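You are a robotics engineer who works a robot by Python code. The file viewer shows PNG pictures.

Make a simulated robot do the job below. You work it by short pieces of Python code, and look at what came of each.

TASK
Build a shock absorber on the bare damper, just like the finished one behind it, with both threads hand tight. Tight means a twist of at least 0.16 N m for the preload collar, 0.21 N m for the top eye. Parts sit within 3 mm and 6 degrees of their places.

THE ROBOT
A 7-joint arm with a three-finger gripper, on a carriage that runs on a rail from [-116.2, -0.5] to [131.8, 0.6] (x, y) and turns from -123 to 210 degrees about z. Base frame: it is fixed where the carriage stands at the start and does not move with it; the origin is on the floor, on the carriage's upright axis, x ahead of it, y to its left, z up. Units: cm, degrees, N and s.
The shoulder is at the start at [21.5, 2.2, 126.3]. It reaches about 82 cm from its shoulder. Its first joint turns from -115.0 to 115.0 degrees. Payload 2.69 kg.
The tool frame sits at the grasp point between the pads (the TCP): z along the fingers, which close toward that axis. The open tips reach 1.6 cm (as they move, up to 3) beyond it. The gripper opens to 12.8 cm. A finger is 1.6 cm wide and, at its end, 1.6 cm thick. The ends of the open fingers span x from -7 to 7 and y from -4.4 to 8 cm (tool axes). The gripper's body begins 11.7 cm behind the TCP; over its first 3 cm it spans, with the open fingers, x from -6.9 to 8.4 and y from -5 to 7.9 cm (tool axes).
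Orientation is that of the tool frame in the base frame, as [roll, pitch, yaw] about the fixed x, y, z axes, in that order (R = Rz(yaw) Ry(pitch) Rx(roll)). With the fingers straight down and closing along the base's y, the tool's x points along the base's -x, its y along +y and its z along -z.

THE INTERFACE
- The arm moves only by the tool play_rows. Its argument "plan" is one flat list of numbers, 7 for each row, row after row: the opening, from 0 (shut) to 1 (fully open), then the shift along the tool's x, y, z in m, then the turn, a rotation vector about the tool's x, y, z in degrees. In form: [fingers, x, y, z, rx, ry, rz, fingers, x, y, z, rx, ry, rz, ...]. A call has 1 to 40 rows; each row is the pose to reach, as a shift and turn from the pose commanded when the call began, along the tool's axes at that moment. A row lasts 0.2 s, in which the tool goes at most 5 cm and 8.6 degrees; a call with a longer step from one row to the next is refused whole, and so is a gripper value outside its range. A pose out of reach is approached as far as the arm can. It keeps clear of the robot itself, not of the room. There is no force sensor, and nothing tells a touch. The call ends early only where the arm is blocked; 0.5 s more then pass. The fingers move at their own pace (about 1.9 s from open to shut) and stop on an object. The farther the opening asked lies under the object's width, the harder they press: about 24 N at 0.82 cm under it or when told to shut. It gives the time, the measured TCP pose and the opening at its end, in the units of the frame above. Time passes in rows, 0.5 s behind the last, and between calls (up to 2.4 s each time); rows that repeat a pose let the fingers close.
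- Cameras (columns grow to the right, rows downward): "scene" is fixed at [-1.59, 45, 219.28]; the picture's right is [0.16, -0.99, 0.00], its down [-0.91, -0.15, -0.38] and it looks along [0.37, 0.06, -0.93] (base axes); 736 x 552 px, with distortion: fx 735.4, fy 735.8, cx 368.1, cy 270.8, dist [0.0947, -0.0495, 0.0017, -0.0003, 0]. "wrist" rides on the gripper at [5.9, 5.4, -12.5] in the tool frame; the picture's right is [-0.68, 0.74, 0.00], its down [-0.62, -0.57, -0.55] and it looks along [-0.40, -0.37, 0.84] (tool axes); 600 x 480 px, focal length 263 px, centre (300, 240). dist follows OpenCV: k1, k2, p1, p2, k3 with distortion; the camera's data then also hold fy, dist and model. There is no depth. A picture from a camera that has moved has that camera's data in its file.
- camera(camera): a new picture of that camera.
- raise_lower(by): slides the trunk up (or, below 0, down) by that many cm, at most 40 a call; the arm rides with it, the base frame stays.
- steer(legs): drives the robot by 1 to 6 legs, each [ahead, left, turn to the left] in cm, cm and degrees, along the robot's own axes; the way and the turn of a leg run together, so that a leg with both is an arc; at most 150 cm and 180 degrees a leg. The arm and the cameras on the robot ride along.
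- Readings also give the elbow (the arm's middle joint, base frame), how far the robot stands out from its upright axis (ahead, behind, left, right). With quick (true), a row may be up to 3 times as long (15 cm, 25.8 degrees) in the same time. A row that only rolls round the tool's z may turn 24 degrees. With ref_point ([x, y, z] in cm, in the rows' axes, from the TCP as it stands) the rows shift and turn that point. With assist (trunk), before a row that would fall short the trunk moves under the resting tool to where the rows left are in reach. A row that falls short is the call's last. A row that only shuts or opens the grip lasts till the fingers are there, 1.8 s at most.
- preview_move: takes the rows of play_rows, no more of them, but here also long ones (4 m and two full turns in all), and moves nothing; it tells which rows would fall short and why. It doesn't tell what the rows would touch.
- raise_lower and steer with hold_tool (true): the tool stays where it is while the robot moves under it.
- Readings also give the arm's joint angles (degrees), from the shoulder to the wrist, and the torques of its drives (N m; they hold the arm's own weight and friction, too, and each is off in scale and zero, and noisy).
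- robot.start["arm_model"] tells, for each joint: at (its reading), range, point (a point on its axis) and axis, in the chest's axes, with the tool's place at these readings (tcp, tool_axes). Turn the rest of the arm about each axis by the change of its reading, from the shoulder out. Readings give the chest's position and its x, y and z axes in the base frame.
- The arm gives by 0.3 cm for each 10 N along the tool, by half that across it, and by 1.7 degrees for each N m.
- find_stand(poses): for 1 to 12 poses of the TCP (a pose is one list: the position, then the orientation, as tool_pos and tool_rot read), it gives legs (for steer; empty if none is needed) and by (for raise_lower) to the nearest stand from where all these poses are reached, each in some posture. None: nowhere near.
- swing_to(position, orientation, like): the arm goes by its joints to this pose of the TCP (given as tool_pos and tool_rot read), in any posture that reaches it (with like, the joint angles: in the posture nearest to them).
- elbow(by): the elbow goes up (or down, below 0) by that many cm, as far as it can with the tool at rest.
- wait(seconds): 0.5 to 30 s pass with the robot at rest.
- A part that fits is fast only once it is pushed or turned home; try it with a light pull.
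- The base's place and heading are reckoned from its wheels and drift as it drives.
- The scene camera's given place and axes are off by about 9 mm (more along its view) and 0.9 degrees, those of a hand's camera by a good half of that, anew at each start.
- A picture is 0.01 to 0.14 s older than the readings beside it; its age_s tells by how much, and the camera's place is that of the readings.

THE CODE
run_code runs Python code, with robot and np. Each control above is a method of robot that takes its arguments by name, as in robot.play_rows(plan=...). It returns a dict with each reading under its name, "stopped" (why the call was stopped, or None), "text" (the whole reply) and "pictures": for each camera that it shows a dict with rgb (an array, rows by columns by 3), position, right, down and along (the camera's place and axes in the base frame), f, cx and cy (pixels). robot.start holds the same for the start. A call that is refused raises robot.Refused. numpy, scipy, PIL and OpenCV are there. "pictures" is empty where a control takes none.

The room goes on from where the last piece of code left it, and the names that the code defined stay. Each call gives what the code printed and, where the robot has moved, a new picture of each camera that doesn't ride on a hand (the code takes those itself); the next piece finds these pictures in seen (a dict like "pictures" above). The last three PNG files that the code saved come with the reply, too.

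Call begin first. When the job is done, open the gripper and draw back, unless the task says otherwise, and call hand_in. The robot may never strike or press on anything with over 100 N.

Request:
begin()

```text
The code runs in /workdir/runs/start0.
t: 0.0
tool_pos: [49.28, -1.93, 121.42]
tool_rot: [-179.9, 0.0, 180.0]
grip_width: 12.76
joint angles: [-8.1, 16.4, 4.2, 112.3, -21.0, 74.9, -29.3]
joint torques: [0.58, 0.18, -7.27, -5.41, 0.01, 0.11, 0.02]
elbow: [26.68, 1.6, 156.71]
trunk travel left (down, up): [-90.0, 9.0]
robot x, y, heading: [-0.02, -0.04, 0.1]
stands out: [152.9, 137.2, 26.3, 21.8]
chest position: [-0.0, 0.08, 128.4]
chest axes: [[1.0, 0.0, 0.0], [0.0, 1.0, 0.0], [0.0, 0.0, 1.0]]
at 0 s; pictures: scene
```

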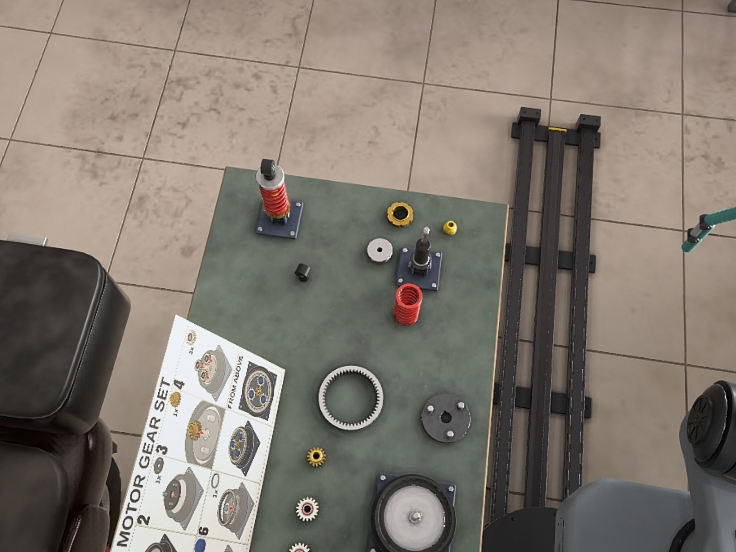

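```python
import json
from PIL import Image
s=robot.start
for k,v in s.items():
    if k!='pictures': print(k, v)
for c,p in s['pictures'].items():
    print(c,{k:v for k,v in p.items() if k!='rgb'})
r=robot.camera(camera='wrist')
p=r['pictures']['wrist']
print({k:v for k,v in p.items() if k!='rgb'})
Image.fromarray(p['rgb']).save('w.png')
im=Image.fromarray(s['pictures']['scene']['rgb']).crop((230,140,490,340)).resize((1300,1000),Image.LANCZOS); im.save('s.png')
```

```text
stopped None
text t: 0.0
tool_pos: [49.28, -1.93, 121.42]
tool_rot: [-179.9, 0.0, 180.0]
grip_width: 12.76
joint angles: [-8.1, 16.4, 4.2, 112.3, -21.0, 74.9, -29.3]
joint torques: [0.58, 0.18, -7.27, -5.41, 0.01, 0.11, 0.02]
elbow: [26.68, 1.6, 156.71]
trunk travel left (down, up): [-90.0, 9.0]
robot x, y, heading: [-0.02, -0.04, 0.1]
stands out: [152.9, 137.2, 26.3, 21.8]
chest position: [-0.0, 0.08, 128.4]
chest axes: [[1.0, 0.0, 0.0], [0.0, 1.0, 0.0], [0.0, 0.0, 1.0]]
t 0.0
tool_pos [49.28, -1.93, 121.42]
tool_rot [-179.9, 0.0, 180.0]
grip_width 12.76
joint angles [-8.1, 16.4, 4.2, 112.3, -21.0, 74.9, -29.3]
joint torques [0.58, 0.18, -7.27, -5.41, 0.01, 0.11, 0.02]
elbow [26.68, 1.6, 156.71]
trunk travel left (down, up) [-90.0, 9.0]
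robot x, y, heading [-0.02, -0.04, 0.1]
stands out [152.9, 137.2, 26.3, 21.8]
chest position [-0.0, 0.08, 128.4]
chest axes [[1.0, 0.0, 0.0], [0.0, 1.0, 0.0], [0.0, 0.0, 1.0]]
arm_model {'at': [-8.11, 16.41, 4.2, 112.26, -20.96, 74.89, -29.26], 'range': [[-112.0, 112.0], [-135.0, 135.0], [-18.0, 155.0], [2.0, 147.0], [-164.0, 164.0], [-164.0, 164.0], [-172.0, 172.0]], 'point': [[6.0, 0.0, -10.0], [21.54, 2.22, -2.0], [21.54, 2.22, 0.0], [27.09, 1.41, 28.39], [35.25, 0.22, 28.21], [49.29, -1.83, 21.14], [49.29, -1.83, 14.14]], 'axis': [[0.0, 0.0, -1.0], [0.0, 0.0, -1.0], [0.1442, 0.9895, 0.0], [0.1442, 0.9895, 0.0], [0.8859, -0.1291, -0.4456], [0.4232, 0.7555, -0.5002], [0.0, 0.0, -1.0]], 'slides': [False, False, False, False, False, False, False], 'tcp': [49.29, -1.83, -6.86], 'tool_axes': [[-1.0, -0.0001, 0.0], [-0.0001, 1.0, 0.0], [0.0, 0.0, -1.0]]}
scene {'position': array([ -1.59,  45.  , 219.28]), 'right': array([ 0.1637, -0.9865,  0.    ]), 'down': array([-0.9132, -0.1515, -0.3782]), 'along': array([ 0.3731,  0.0619, -0.9257]), 'f': 735.4, 'cx': 368.1, 'cy': 270.8, 'fy': 735.8, 'dist': array([ 0.0947, -0.0495,  0.0017, -0.0003,  0.    ]), 'model': 'radial', 'age_s': 0.02}
wrist {'position': array([ 43.15,   3.53, 134.04]), 'right': array([6.760e-01, 7.368e-01, 1.000e-04]), 'down': array([ 0.6154, -0.5648,  0.5499]), 'along': array([ 0.4053, -0.3717, -0.8353]), 'f': 263.0, 'cx': 300.0, 'cy': 240.0, 'age_s': 0.036}
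{'position': array([ 43.15,   3.53, 134.04]), 'right': array([6.760e-01, 7.368e-01, 1.000e-04]), 'down': array([ 0.6154, -0.5648,  0.5499]), 'along': array([ 0.4053, -0.3717, -0.8353]), 'f': 263.0, 'cx': 300.0, 'cy': 240.0, 'age_s': 0.036}
at 0 s; pictures: w.png, s.png
```

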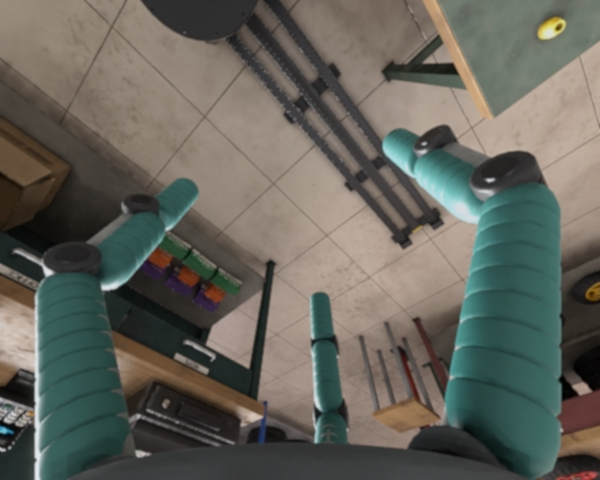

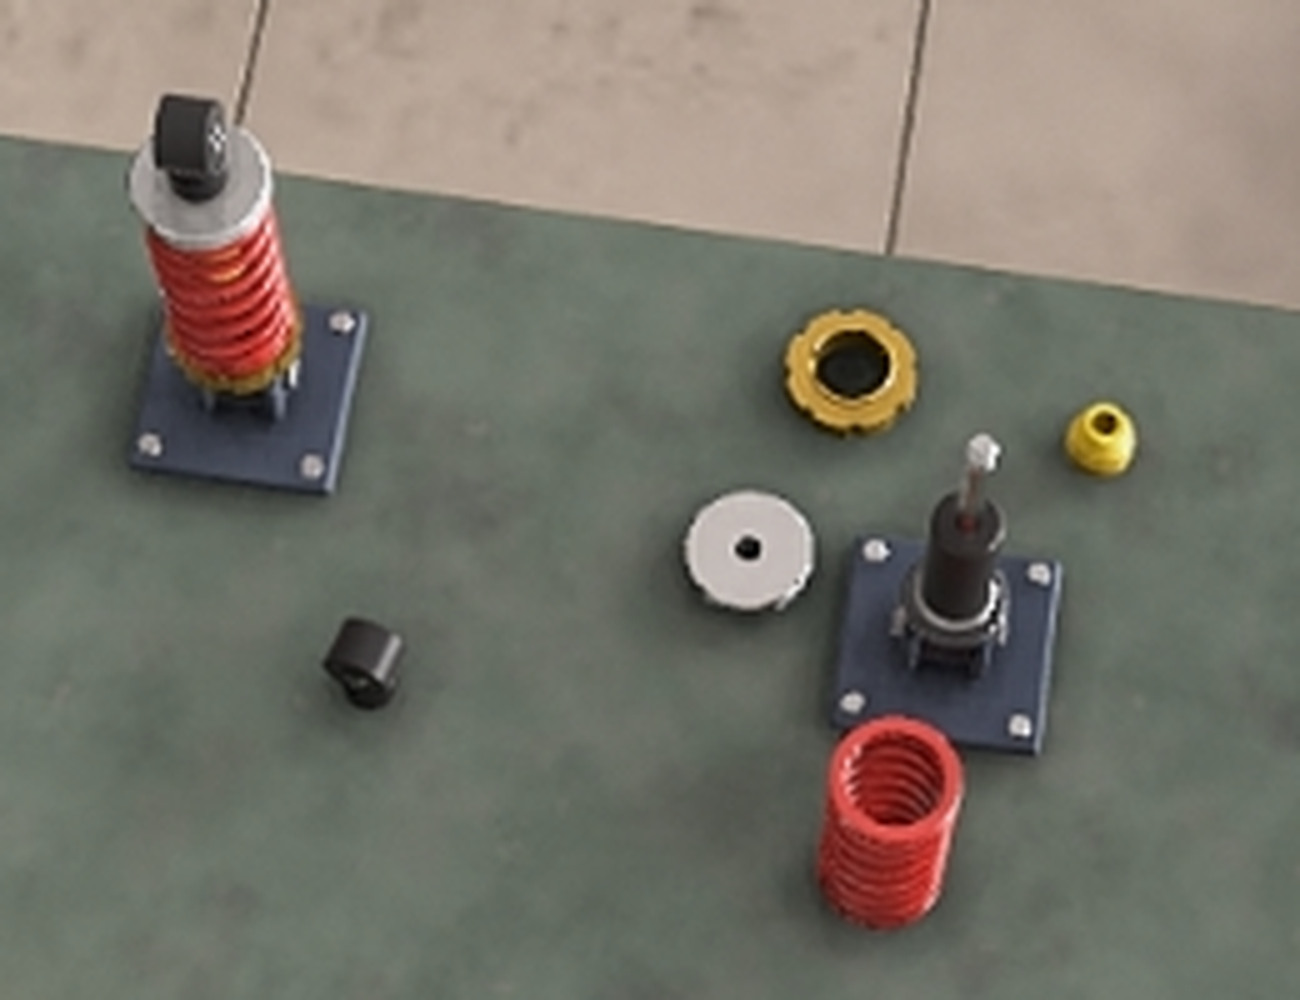

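```python
import cv2
from scipy.spatial.transform import Rotation as Rot
def ray(p,u,v):
    if 'dist' in p:
        K=np.array([[p['f'],0,p['cx']],[0,p['fy'],p['cy']],[0,0,1]])
        x,y=cv2.undistortPoints(np.array([[[u,v]]],float),K,np.array(p['dist']))[0,0]
    else:
        x,y=(u-p['cx'])/p['f'],(v-p['cy'])/p['f']
    d=x*p['right']+y*p['down']+p['along']
    return np.array(p['position']),d/np.linalg.norm(d)
def proj(p,X):
    X=np.atleast_2d(np.array(X,float))-p['position']
    c=np.stack([X@p['right'],X@p['down'],X@p['along']],1)
    if 'dist' in p:
        K=np.array([[p['f'],0,p['cx']],[0,p['fy'],p['cy']],[0,0,1]])
        return cv2.projectPoints(c,np.zeros(3),np.zeros(3),K,np.array(p['dist']))[0][:,0]
    return np.stack([p['cx']+p['f']*c[:,0]/c[:,2],p['cy']+p['f']*c[:,1]/c[:,2]],1)
def tri(rays):
    A=np.zeros((3,3));b=np.zeros(3)
    for o,d in rays:
        M=np.eye(3)-np.outer(d,d);A+=M;b+=M@o
    X=np.linalg.solve(A,b)
    return X,[np.linalg.norm(np.cross(X-o,d)) for o,d in rays]
def onz(p,u,v,z):
    o,d=ray(p,u,v);return o+d*(z-o[2])/d[2]
S0=robot.start['pictures']['scene'];W0=p
print(tri([ray(S0,450,228),ray(W0,551,28)]))
print(tri([ray(S0,508,205),ray(W0,492,117)]))
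z=tri([ray(S0,508,205),ray(W0,492,117)])[0][2]
for n,uv in dict(collar=(400,214),bump=(450,230),seat=(380,251),plate=(419,269),spring=(406,316),eye=(303,276),fin=(280,219),c2=(226,167)).items():
    print(n,onz(S0,*uv,z))
```

```text
(array([68.21789755, 38.83291382, 76.80221997]), [np.float64(0.22798531621923587), np.float64(0.22798531621923054)])
(array([76.70690242, 26.94636847, 74.73958249]), [np.float64(0.34002965284890835), np.float64(0.34002965284887693)])
collar [71.06979356 49.96840643 74.73958249]
bump [69.00884952 38.69860859 74.73958249]
seat [61.61225992 52.89600068 74.73958249]
plate [58.84536684 44.06504455 74.73958249]
spring [47.98891962 45.27408992 74.73958249]
eye [53.24285731 68.05610837 74.73958249]
fin [65.56523201 75.63054143 74.73958249]
c2 [76.251306   90.20022159 74.73958249]
at 0 s; pictures: none, as the robot has not moved
```

```python
poses=[[59,44,80,180,0,180],[59,44,110,180,0,180],[71,50,76,180,0,180],[69,39,76,180,0,180],[48,45,80,180,0,180],[53,68,76,180,0,180],[53,68,100,180,0,180],[71,50,105,180,0,180]]
r=robot.find_stand(poses=poses);print(r['text'])
for uv in [(508,205),(495,370),(484,540),(556,130),(540,500)]:
    print(uv,onz(S0,*uv,75),onz(S0,*uv,5))
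```

```text
legs: [[37.09, 0.16, 0.0], [0.0, 0.0, 60.0]]
by: -10.0
(508, 205) [76.952161   26.94993216 75.        ] [115.05828291  18.19262173   5.        ]
(495, 370) [39.59998771 26.10719318 75.        ] [59.58404052 16.941013    5.        ]
(484, 540) [ 7.84645271 25.16678691 75.        ] [12.42471504 15.54435194  5.        ]
(556, 130) [97.7791438  18.07284314 75.        ] [145.98984567   5.00865559   5.        ]
(540, 500) [16.48113828 15.62457419 75.        ] [25.24867141  1.37256555  5.        ]
at 0 s; pictures: scene
```

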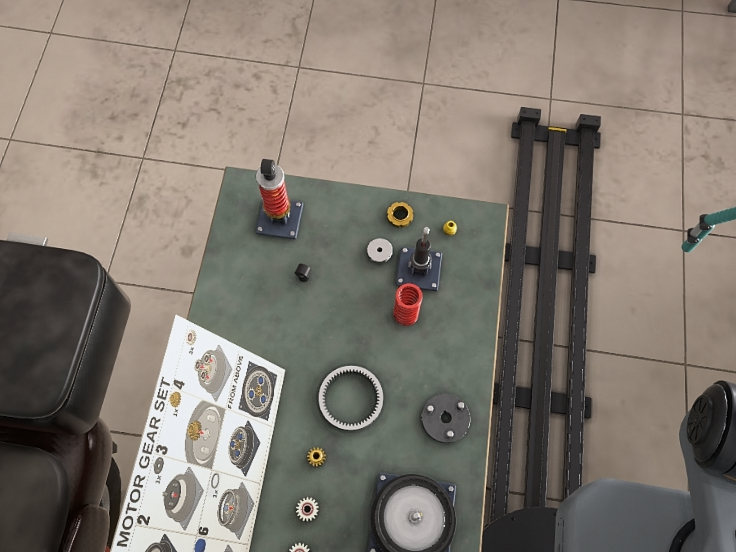

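```python
r=robot.steer(legs=[[50,0.2,0],[0,0,80]]);print(r['text'])
```

```text
t: 6.2
tool_pos: [60.48, 48.22, 121.51]
tool_rot: [-180.0, 0.0, -100.9]
grip_width: 12.76
joint angles: [-8.2, 16.4, 4.2, 112.3, -21.1, 74.9, -29.1]
joint torques: [1.16, 0.33, -7.41, -5.29, 0.1, 0.03, 0.0]
elbow: [53.26, 27.2, 156.68]
trunk travel left (down, up): [-90.0, 9.0]
robot x, y, heading: [49.22, 0.18, 79.2]
stands out: [57.3, 48.1, 185.3, 103.9]
chest position: [49.43, 0.2, 128.26]
chest axes: [[0.1897, 0.9818, 0.0001], [-0.9818, 0.1897, -0.0002], [-0.0003, 0.0, 1.0]]
at 6 s; pictures: scene
```

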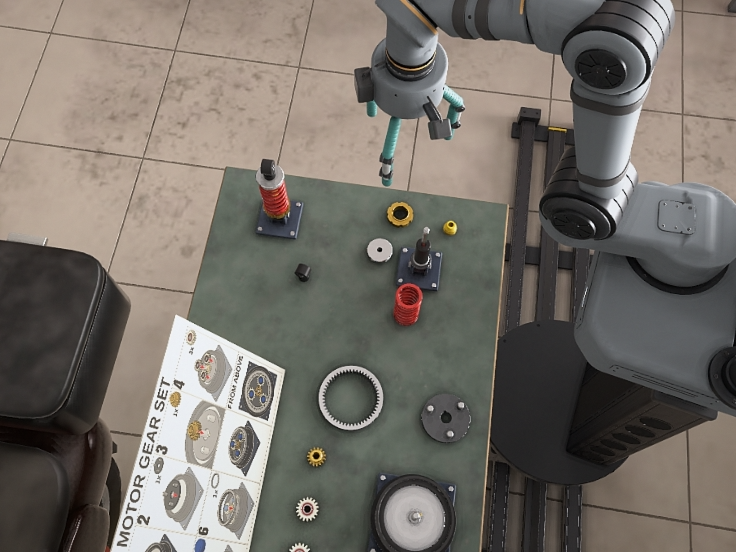

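```python
LAST={'r':r}
G={'g':1.0}
def Rm(rpy): return Rot.from_euler('xyz',rpy,degrees=True).as_matrix()
def pose(r=None):
    r=r or LAST['r']; return np.array(r['tool_pos'],float),Rm(r['tool_rot'])
def down(yaw): return Rm([180,0,yaw])
CMD={}
CMD['p'],CMD['R']=pose()
def brief(r):
    print('t',r['t'],'pos',r['tool_pos'],'rot',r['tool_rot'],'w',r['grip_width'],'stop',r['stopped']);print('   q',r['joint angles'],'tq',r['joint torques'])
def play(targets,**kw):
    # targets: list of (g,p,R) absolute; in the commanded frame
    p0,R0=CMD['p'],CMD['R'];plan=[]
    for g,p,R in targets:
        plan+= [float(g)]+list(R0.T@(np.array(p)-p0)/100)+list(Rot.from_matrix(R0.T@R).as_rotvec(degrees=True))
    r=robot.play_rows(plan=[float(x) for x in plan],**kw);LAST['r']=r
    G['g']=targets[-1][0]
    if r['stopped']:
        print('STOPPED',r['text']);CMD['p'],CMD['R']=pose(r)
    else: CMD['p'],CMD['R']=np.array(targets[-1][1],float),targets[-1][2]
    return r
def go(p=None,R=None,g=None,v=3.0,w=7.0,say=True,hold=0,**kw):
    p0,R0=CMD['p'].copy(),CMD['R'].copy()
    p=p0 if p is None else np.array(p,float);R=R0 if R is None else R;g=G['g'] if g is None else g
    rv=Rot.from_matrix(R0.T@R).as_rotvec()
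    n=int(max(1,np.ceil(np.linalg.norm(p-p0)/v),np.ceil(np.degrees(np.linalg.norm(rv))/w)))
    T=[(g,p0+(p-p0)*i/n,R0@Rot.from_rotvec(rv*i/n).as_matrix()) for i in range(1,n+1)]+[(g,p,R)]*hold
    for i in range(0,len(T),40):
        r=play(T[i:i+40],**kw)
        if r['stopped']:break
    if say:brief(r)
    return r
PICS={}
def snap(name,cam='wrist',scale=2,save=True):
    r=robot.camera(camera=cam);p=r['pictures'][cam];p['tool']=(np.array(r['tool_pos']),Rm(r['tool_rot'])) if 'tool_pos' in r else pose();PICS[name]=p
    if save:
        im=Image.fromarray(p['rgb']);im.resize((im.width*scale,im.height*scale),Image.BICUBIC).save(name+'.png')
    return p
def crop(name,box,scale=5,out=None):
    p=PICS[name] if isinstance(name,str) else name
    im=Image.fromarray(p['rgb']).crop(box);im.resize((im.width*scale,im.height*scale),Image.BICUBIC).save((out or 'crop')+'.png')
p=snap('a1');print({k:v for k,v in p.items() if k!='rgb'})
```

```text
{'position': array([ 54.05,  43.36, 133.91]), 'right': array([-0.5951,  0.8037, -0.0025]), 'down': array([0.6699, 0.4976, 0.551 ]), 'along': array([ 0.4442,  0.3262, -0.8345]), 'f': 263.0, 'cx': 300.0, 'cy': 240.0, 'age_s': 0.032, 'tool': (array([ 60.48,  48.22, 121.51]), array([[-1.89095443e-01, -9.81958713e-01,  1.20255259e-16],
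       [-9.81958713e-01,  1.89095443e-01, -2.31575129e-17],
       [ 0.00000000e+00, -1.22464680e-16, -1.00000000e+00]]))}
at 6 s; pictures: a1.png
```

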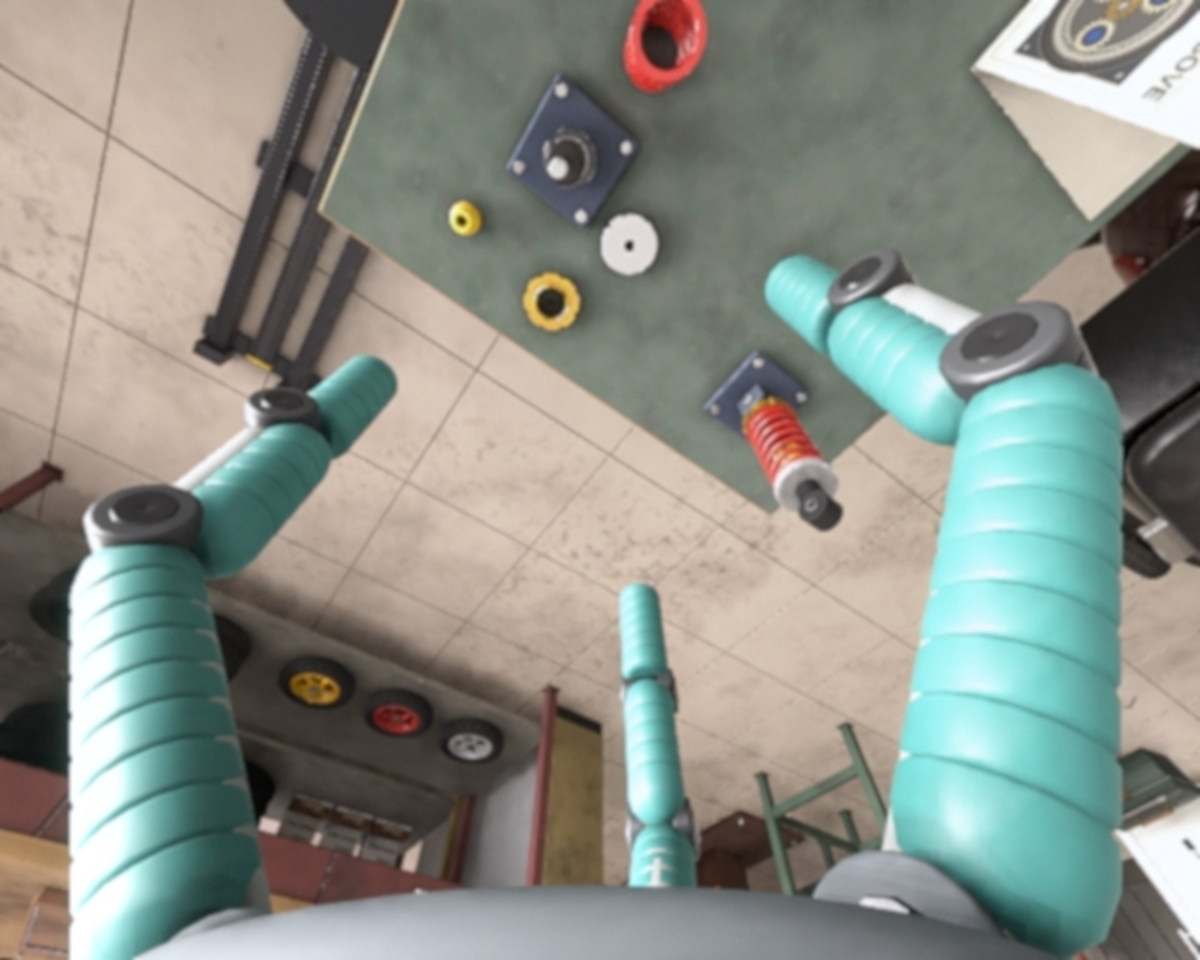

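```python
A=PICS['a1']
for n,a,b in [('fin eye',(267.5,165),(410,255)),('rod top',(426.5,230.5),(279,83.5)),('seat',(379.8,249.7),(314.7,122.7)),('collar',(400.5,213),(275.5,151)),('bump top',(451,224.5),(230.5,110)),('spring top',(409,296),(333,15)),('bolt1',(400.5,280.5),(313,74)),('bolt2',(405,250),(290.5,108.5)),('bolt3',(438,254.7),(259,83)),('bolt4',(434,285),(280.7,45)),('fb',(260,229),(400.5,198.5)),('fb',(292.5,233.5),(379,181.5)),('fb',(298.5,204.5),(357,205.5))]:
    print(n,tri([ray(S0,*a),ray(A,*b)]))
print(tri([ray(S0,508,205),ray(A,160,105)]))
for uv in [(190,186),(395,137),(320,297)]:
    o,d=ray(A,*uv);tp,tR=A['tool'];o=tR.T@(o-tp);d=tR.T@d
    print(o+d*(1.0-o[2])/d[2])
```

```text
fin eye (array([65.22152015, 75.26239191, 97.29664349]), [np.float64(0.576517992194561), np.float64(0.5765179921945406)])
rod top (array([56.87920727, 43.11224272, 98.05352901]), [np.float64(0.8042193743584931), np.float64(0.8042193743584791)])
seat (array([60.0459477 , 51.91563262, 78.34764017]), [np.float64(0.900747576260822), np.float64(0.9007475762608186)])
collar (array([68.99580717, 48.79814728, 78.85841888]), [np.float64(0.9816979665252118), np.float64(0.9816979665252167)])
bump top (array([65.88074946, 38.2615817 , 84.36689508]), [np.float64(0.8505175285256573), np.float64(0.8505175285256503)])
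spring top (array([47.06998257, 44.33298012, 89.13693791]), [np.float64(0.9270131497588464), np.float64(0.9270131497588762)])
bolt1 (array([53.73407895, 46.61524281, 79.29097988]), [np.float64(0.8610131910178686), np.float64(0.8610131910178617)])
bolt2 (array([60.54342704, 46.64324544, 79.43109566]), [np.float64(0.9109847557709271), np.float64(0.910984755770938)])
bolt3 (array([60.12939059, 39.85450974, 81.10015929]), [np.float64(0.8675356516308603), np.float64(0.8675356516308436)])
bolt4 (array([53.56989226, 39.81709867, 80.57325883]), [np.float64(0.8260361788118501), np.float64(0.8260361788118442)])
fb (array([61.44276456, 78.69694193, 75.98173762]), [np.float64(0.5745683946520351), np.float64(0.5745683946520524)])
fb (array([61.50168536, 71.51069997, 76.0675029 ]), [np.float64(0.6367558183821027), np.float64(0.6367558183820919)])
fb (array([69.20494594, 72.02136798, 74.90599182]), [np.float64(0.4639131052574434), np.float64(0.4639131052574429)])
(array([72.15440421, 27.86850966, 84.52302052]), [np.float64(0.42204466234051147), np.float64(0.42204466234051574)])
[ 6.05957009 -2.62774689  1.        ]
[0.79027601 6.82585736 1.        ]
[-5.04849542 -2.86082114  1.        ]
at 6 s; pictures: none, as the robot has not moved
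```

```python
r=robot.raise_lower(by=-10);LAST['r']=r;CMD['p'],CMD['R']=pose();brief(r)
go([58,44,108],down(-100));snap('b1')
go([58,44,108],down(-10),w=20);snap('b2')
go([58,44,108],down(-190),w=20);snap('b3')
```

```text
t 7.9 pos [60.47, 48.17, 111.45] rot [179.9, 0.0, -101.0] w 12.76 stop None
   q [-8.3, 16.6, 4.2, 112.4, -20.9, 74.7, -29.3] tq [-0.02, 0.37, -6.93, -5.02, 0.12, 0.04, 0.08]
t 8.8 pos [57.94, 44.11, 108.13] rot [180.0, 0.2, -100.1] w 12.76 stop None
   q [-11.0, 18.9, -1.6, 128.4, -16.7, 62.0, -25.5] tq [0.93, -0.18, -5.94, -5.25, -0.04, 0.17, -0.02]
t 10.4 pos [58.1, 44.04, 108.04] rot [180.0, -0.1, -9.9] w 12.76 stop None
   q [4.0, -6.3, -2.3, 129.4, -16.8, 62.0, -105.4] tq [0.19, 0.65, -5.59, -5.02, 0.06, 0.12, 0.08]
t 12.8 pos [58.09, 44.04, 108.04] rot [-179.8, 0.3, 169.9] w 12.76 stop None
   q [-22.7, 36.8, 1.4, 125.1, -17.4, 62.8, 58.2] tq [0.85, -0.28, -6.12, -5.42, 0.07, 0.21, 0.0]
at 13 s; pictures: scene, b1.png, b2.png, b3.png
```

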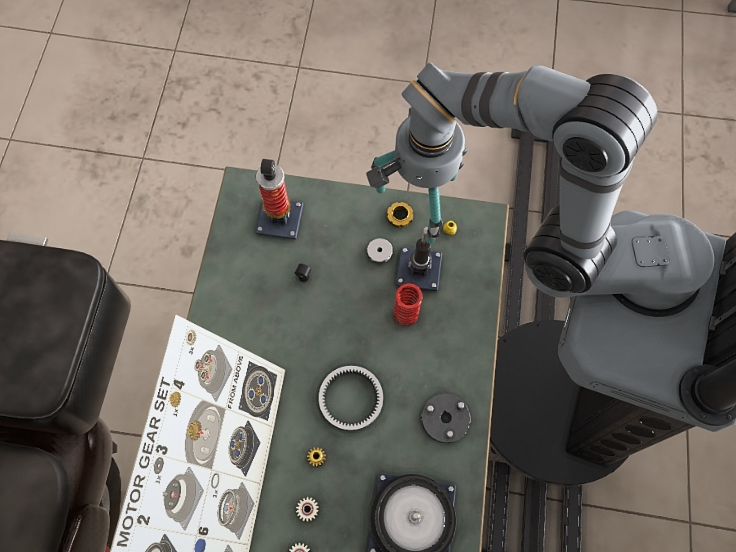

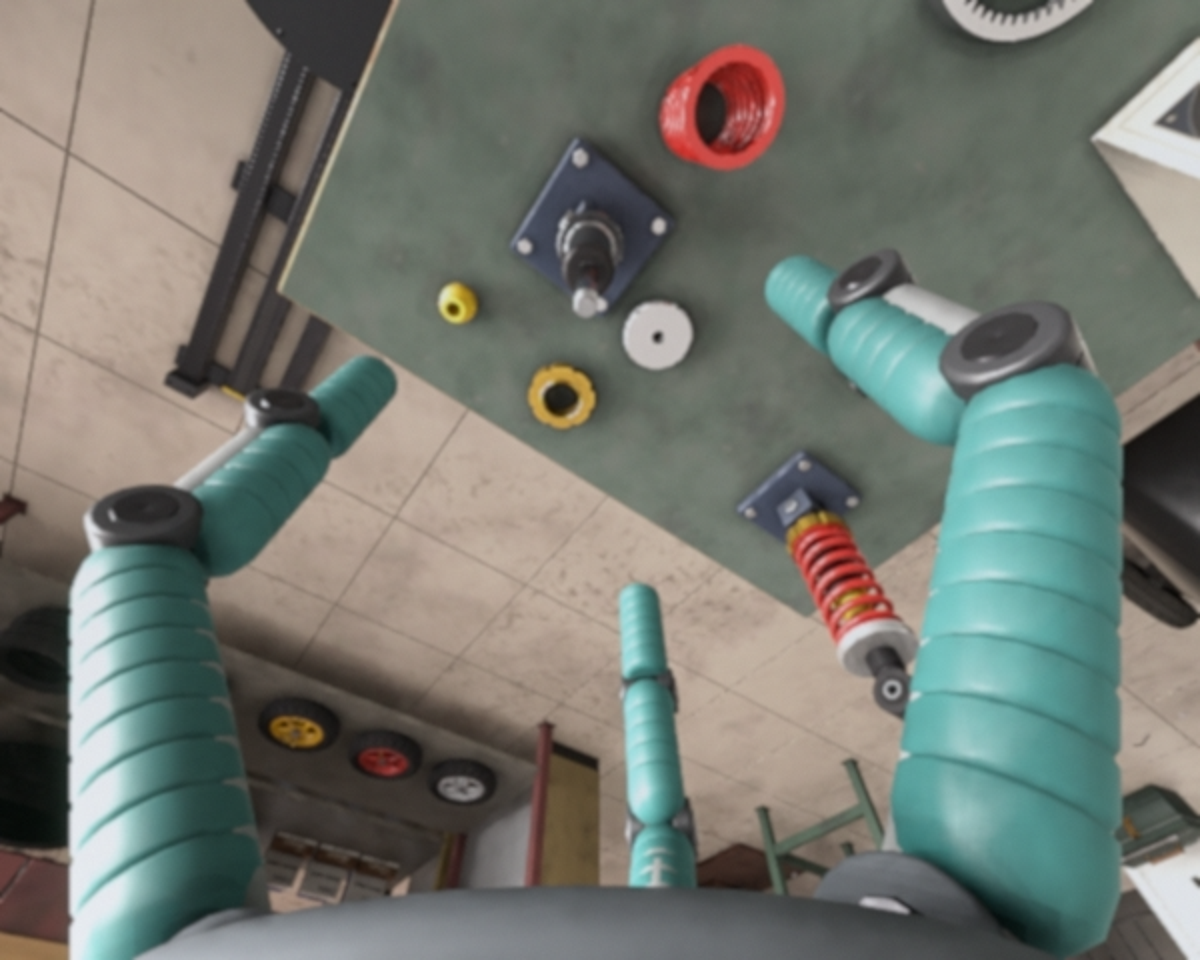

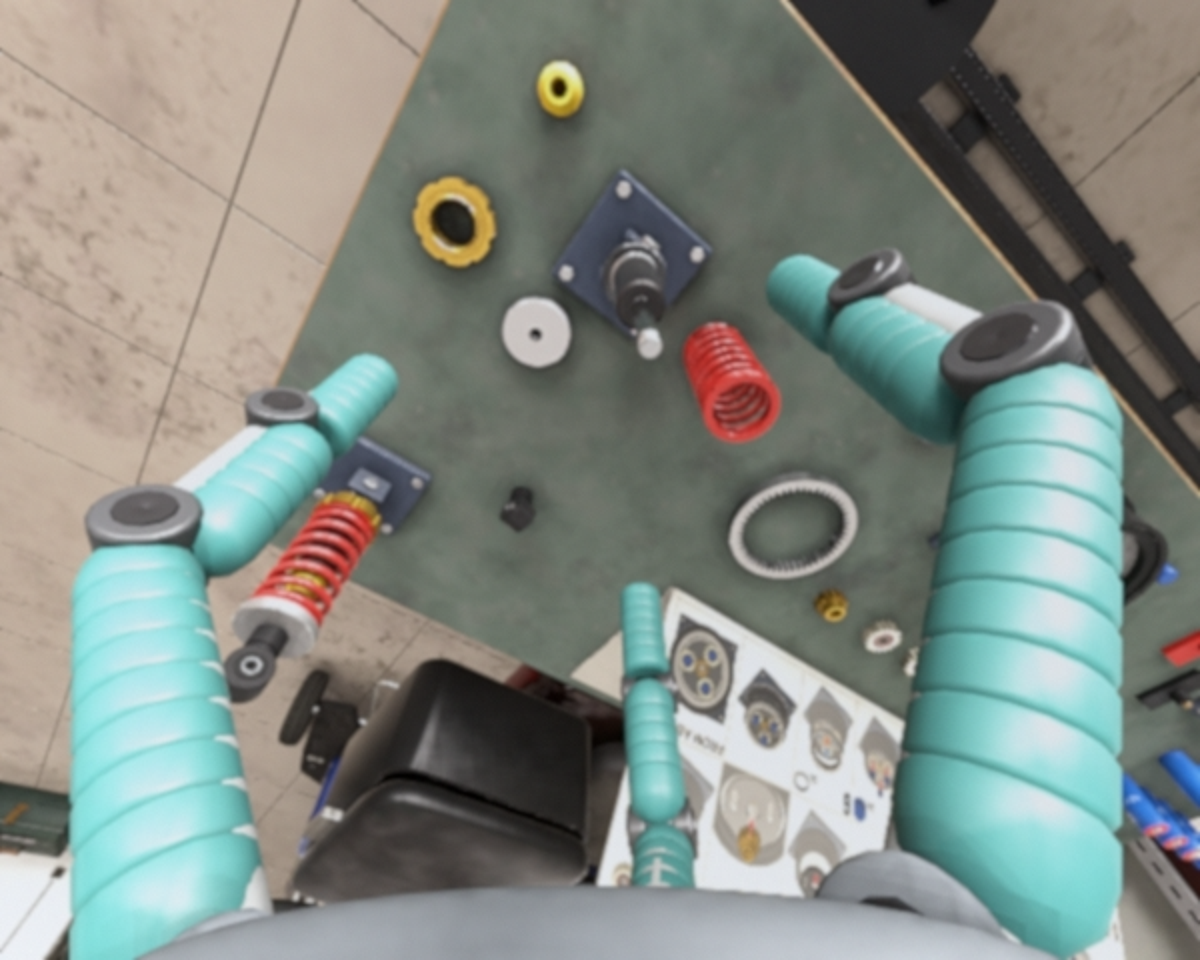

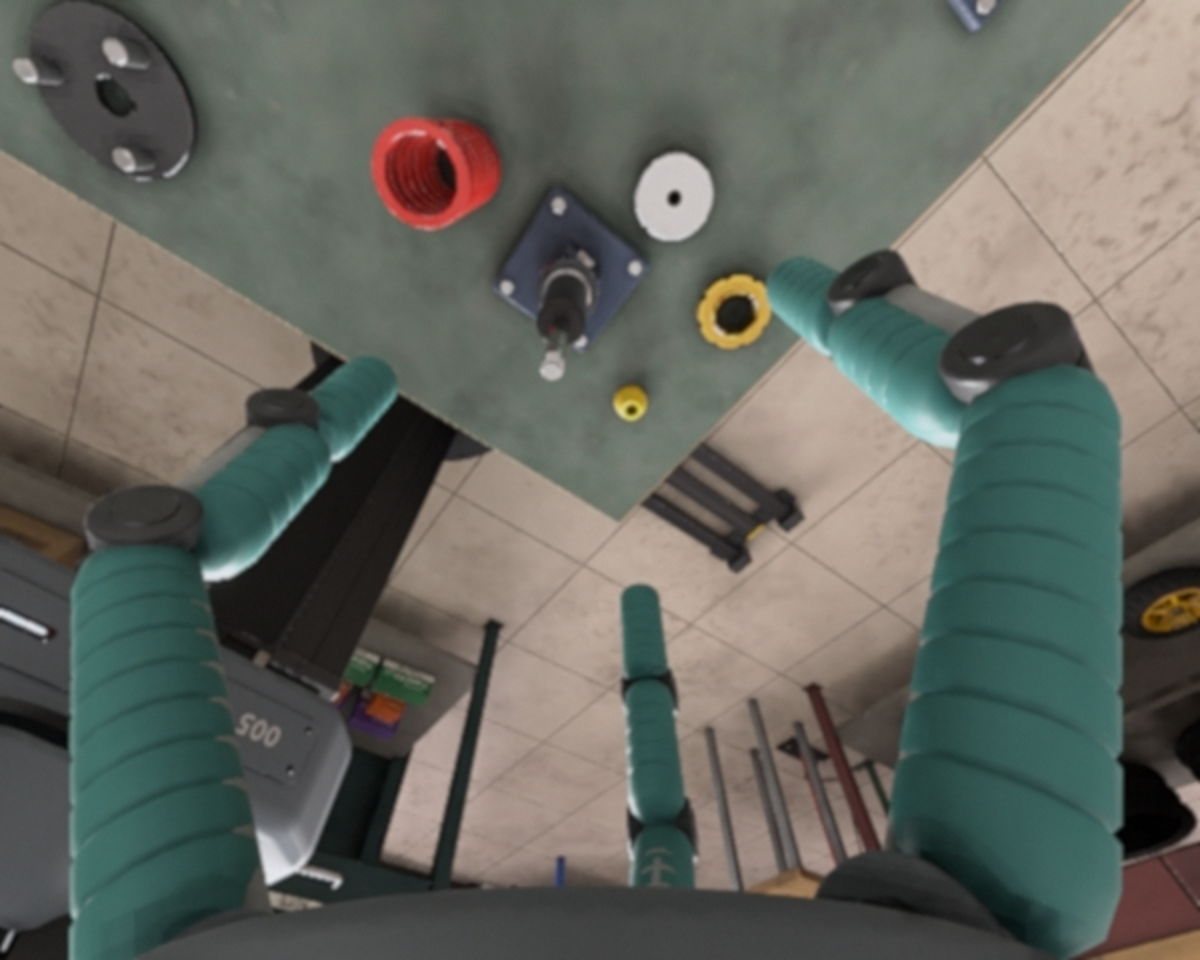

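```python
obs={ # 2x px
'rod':{'a1':(558,167),'b1':(586,303),'b2':(650,345),'b3':(552,368)},
'seat':{'a1':(629.5,245.5),'b1':(657.5,337),'b2':(535.5,333.5),'b3':(674.5,198)},
'bump':{'a1':(461,220),'b1':(453.5,309),'b2':(559,87),'b3':(631.5,410)},
'bA':{'a1':(561.5,90),'b1':(580,157),'b2':(697.5,254.5),'b3':(506.5,287.5)},
'bB':{'a1':(626.5,147.5),'b1':(659.5,226.5),'b3':(558.5,205)},
'bC':{'a1':(581,217),'b2':(566,272.5),'b3':(635.5,268.5)},
'bD':{'a1':(518,166.5),'b1':(524.5,246),'b2':(623.5,188.5),'b3':(580.5,342.5)},
'collar':{'a1':(551.5,302),'b1':(562,397.5),'b2':(454,222),'b3':(735,312)},
'spring':{'b1':(738,106),'b2':(741,408),'b3':(419,174)},
'feye':{'a1':(811,504),'b1':(891,690),'b2':(251,665)},
}
def h(u): return (u[0]/2-0.25,u[1]/2-0.25)
for n,o in obs.items():
    X,res=tri([ray(PICS[k],*h(u)) for k,u in o.items()]);print(n,X.round(2),np.round(res,2))
for k in ['a1','b1','b2','b3']:
    p=PICS[k];tp,tR=p['tool'];print(tR.T@(p['position']-tp),(tR.T@np.stack([p['right'],p['down'],p['along']],1)).round(4).T.tolist())
```

```text
rod [56.71 42.19 98.47] [0.19 0.1  0.07 0.03]
seat [59.32 50.46 81.07] [0.25 0.08 0.1  0.08]
bump [66.41 37.11 82.31] [0.24 0.07 0.13 0.05]
bA [53.48 38.9  81.46] [0.23 0.12 0.06 0.06]
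bB [53.46 45.51 81.3 ] [0.21 0.1  0.11]
bC [60.05 45.48 81.37] [0.21 0.14 0.09]
bD [60.05 38.89 81.45] [0.23 0.13 0.06 0.06]
collar [68.   47.57 80.68] [0.25 0.07 0.13 0.05]
spring [46.95 43.53 90.06] [0.15 0.11 0.1 ]
feye [ 63.55  70.76 100.57] [0.21 0.05 0.2 ]
[  5.98820304   5.39499067 -12.4       ] [[-0.6767, 0.7363, 0.0025], [-0.6153, -0.5637, -0.551], [-0.4043, -0.3745, 0.8345]]
[  5.96893444   5.29775498 -12.41091108] [[-0.6764, 0.7365, 0.002], [-0.6172, -0.5653, -0.5474], [-0.4021, -0.3714, 0.8369]]
[  5.80566905   5.62939035 -12.41988612] [[-0.6774, 0.7356, 0.0007], [-0.6156, -0.5663, -0.548], [-0.4026, -0.3717, 0.8365]]
[  5.92087031   5.27907128 -12.5096763 ] [[-0.6757, 0.737, 0.0007], [-0.6173, -0.5655, -0.5468], [-0.4027, -0.37, 0.8373]]
at 13 s; pictures: none, as the robot has not moved
```

```python
CP=np.array([5.92,5.40,-12.44])
CR=np.array([[-0.6766,0.7364,0.0015],[-0.6164,-0.5652,-0.5483],[-0.4029,-0.3719,0.8363]]).T
U,_,Vt=np.linalg.svd(CR);CR=U@Vt
def lookpose(target,dist,az,el):
    # camera looks along azimuth az, el degrees below horizontal
    a,e=np.radians([az,el]);al=np.array([np.cos(a)*np.cos(e),np.sin(a)*np.cos(e),-np.sin(e)])
    dn=np.array([np.cos(a)*np.sin(e),np.sin(a)*np.sin(e),np.cos(e)]);rt=np.cross(dn,al)
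    R=np.stack([rt,dn,al],1)@CR.T
    c=np.array(target)-al*dist
    return c-R@CP,R
def tips(p,R):
    return np.array([p+R@np.array(v) for v in [(0,7.5,1.6),(6.5,-3.7,1.6),(-6.5,-3.7,1.6),CP]]).round(1)
def prev(p,R):
    p0,R0=CMD['p'],CMD['R']
    plan=[G['g']]+list(R0.T@(np.array(p)-p0)/100)+list(Rot.from_matrix(R0.T@R).as_rotvec(degrees=True))
    return robot.preview_move(plan=[float(x) for x in plan])['text']
p1,R1=lookpose([63.5,70.8,94],31,85,35);print(p1,Rot.from_matrix(R1).as_euler('xyz',degrees=True));print(tips(p1,R1))
go(R=down(-100),w=20)
print(prev(p1,R1))
```

```text
[ 62.28973524  57.51332886 103.1957591 ] [-164.95379951   15.89167571  -50.29507315]
[[ 56.4  53.9  99.8]
 [ 69.2  55.4 100.9]
 [ 61.3  65.  104.4]
 [ 61.3  45.5 111.8]]
t 14.1 pos [58.11, 44.06, 108.06] rot [-179.7, 0.3, -99.6] w 12.76 stop None
   q [-10.9, 18.2, -1.9, 128.7, -17.1, 62.0, -25.2] tq [0.8, 0.5, -5.1, -5.51, 0.13, 0.23, 0.03]
every row is in reach
at 14 s; pictures: scene
```

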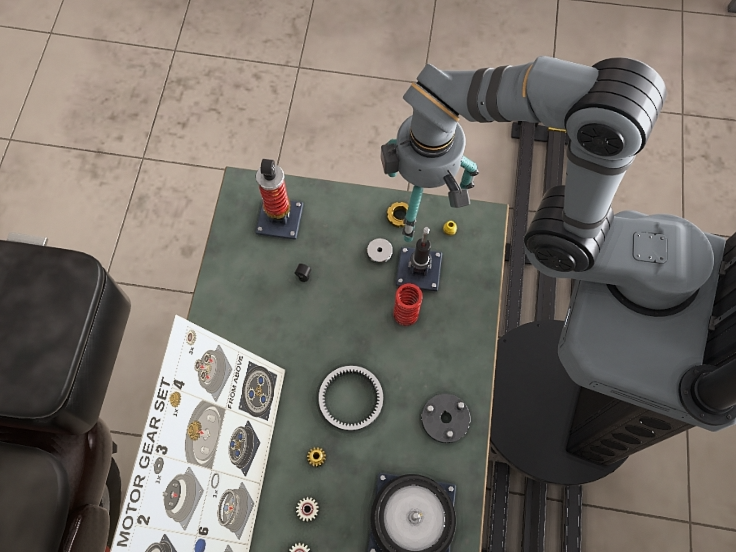

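```python
go(p1+[0,0,5],R1);go(p1,R1,hold=1);p=snap('c1')
crop('c1',(220,100,400,380),5)
```

```text
t 16.3 pos [62.42, 57.52, 107.98] rot [-164.9, 15.5, -50.2] w 12.76 stop None
   q [2.5, 2.1, 6.7, 123.1, -1.1, 33.9, -67.9] tq [0.64, 0.53, -8.19, -5.22, 0.17, -0.5, 0.07]
t 17.8 pos [62.25, 57.62, 103.17] rot [-164.9, 15.6, -50.2] w 12.76 stop None
   q [3.4, 0.3, 13.1, 128.9, 6.7, 19.8, -67.9] tq [0.31, 0.54, -8.41, -5.16, 0.02, -0.39, 0.09]
at 18 s; pictures: scene, c1.png, crop.png
```

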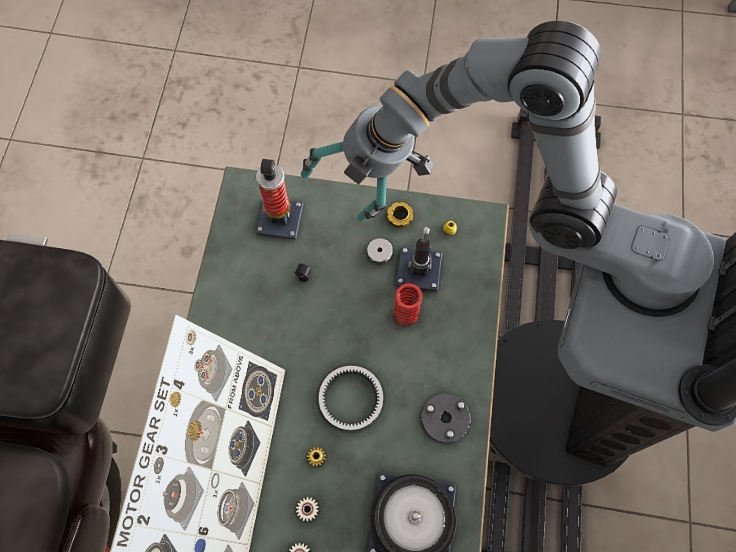

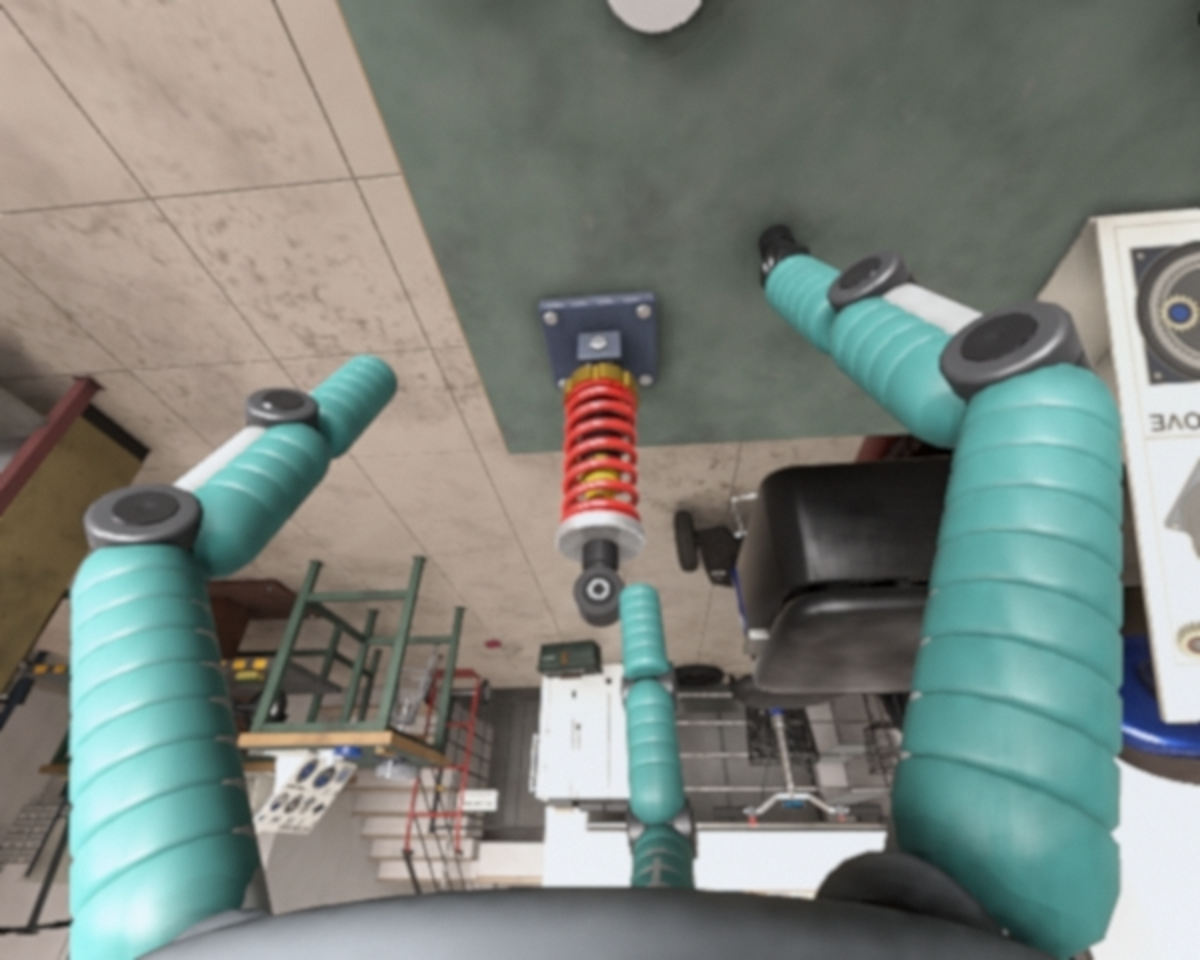

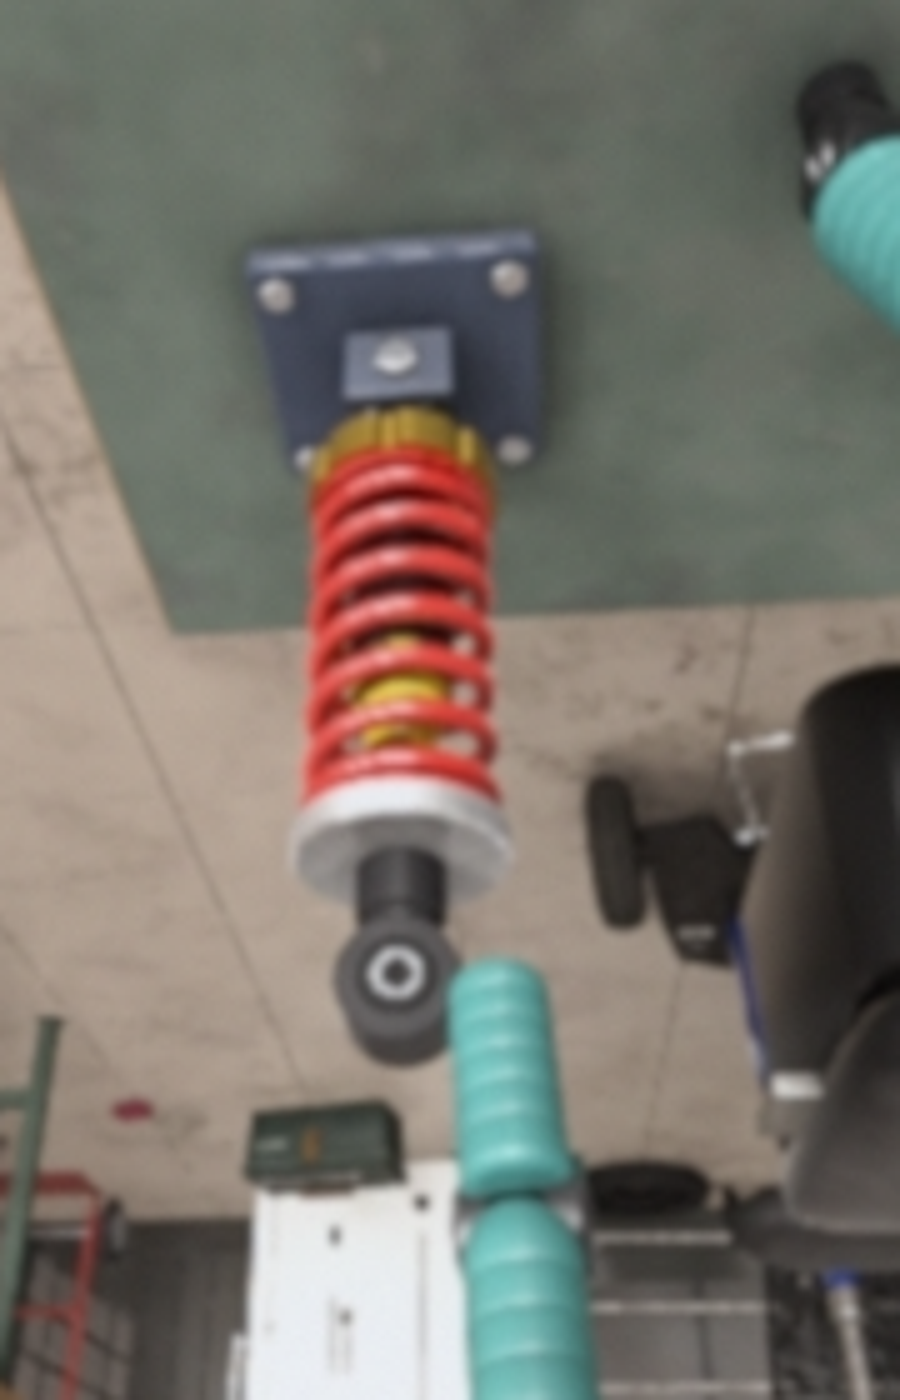

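```python
p2,R2=lookpose([63.5,70.8,93],28,108,14);print(p2,Rot.from_matrix(R2).as_euler('xyz',degrees=True));print(tips(p2,R2))
print(prev(p2,R2))
```

```text
[67.42246939 58.57368304 96.07801574] [-148.02322295   30.03996851  -20.59716899]
[[63.  54.4 91.5]
 [74.4 60.2 93.3]
 [63.8 64.2 99.9]
 [71.9 45.  99.8]]
every row is in reach
at 18 s; pictures: scene
```

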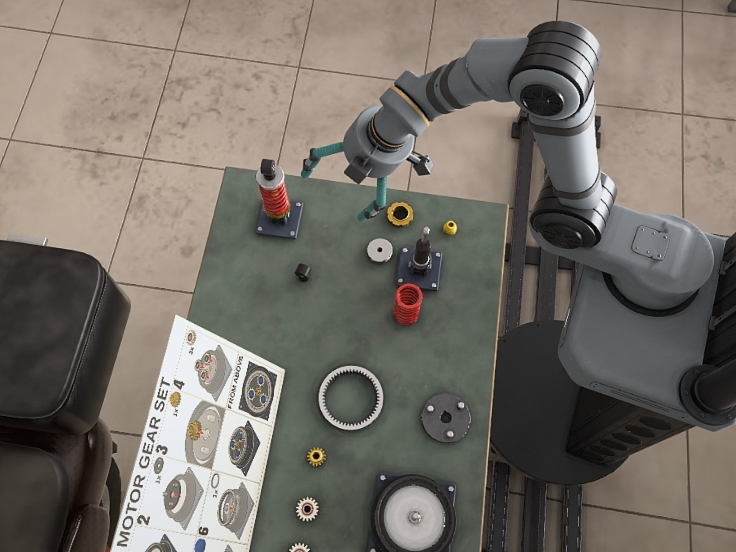

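```python
go(p2+[0,0,3],R2);go(p2,R2,hold=1);p=snap('c2')
def cropr(name,box,scale=5,out='crop',sharp=True):
    p=PICS[name];im=Image.fromarray(p['rgb']).crop(box);im=im.resize((im.width*scale,im.height*scale),Image.LANCZOS)
    if sharp:
        from PIL import ImageFilter
        im=im.filter(ImageFilter.UnsharpMask(radius=scale*1.3,percent=150,threshold=0))
    im.save(out+'.png')
cropr('c2',(230,110,370,360),5)
```

```text
t 19.5 pos [67.6, 58.65, 99.1] rot [-148.2, 29.8, -20.4] w 12.76 stop None
   q [101.6, -100.8, 47.5, 91.6, 77.4, 23.0, -154.3] tq [0.57, -0.52, -15.15, -5.95, 0.49, 0.61, 0.03]
t 20.4 pos [67.57, 58.64, 96.03] rot [-148.1, 30.1, -20.4] w 12.76 stop None
   q [106.5, -105.2, 53.7, 86.9, 81.5, 23.4, -159.1] tq [-0.16, 0.44, -16.43, -5.2, 0.37, 0.57, 0.08]
at 20 s; pictures: scene, c2.png, crop.png
```

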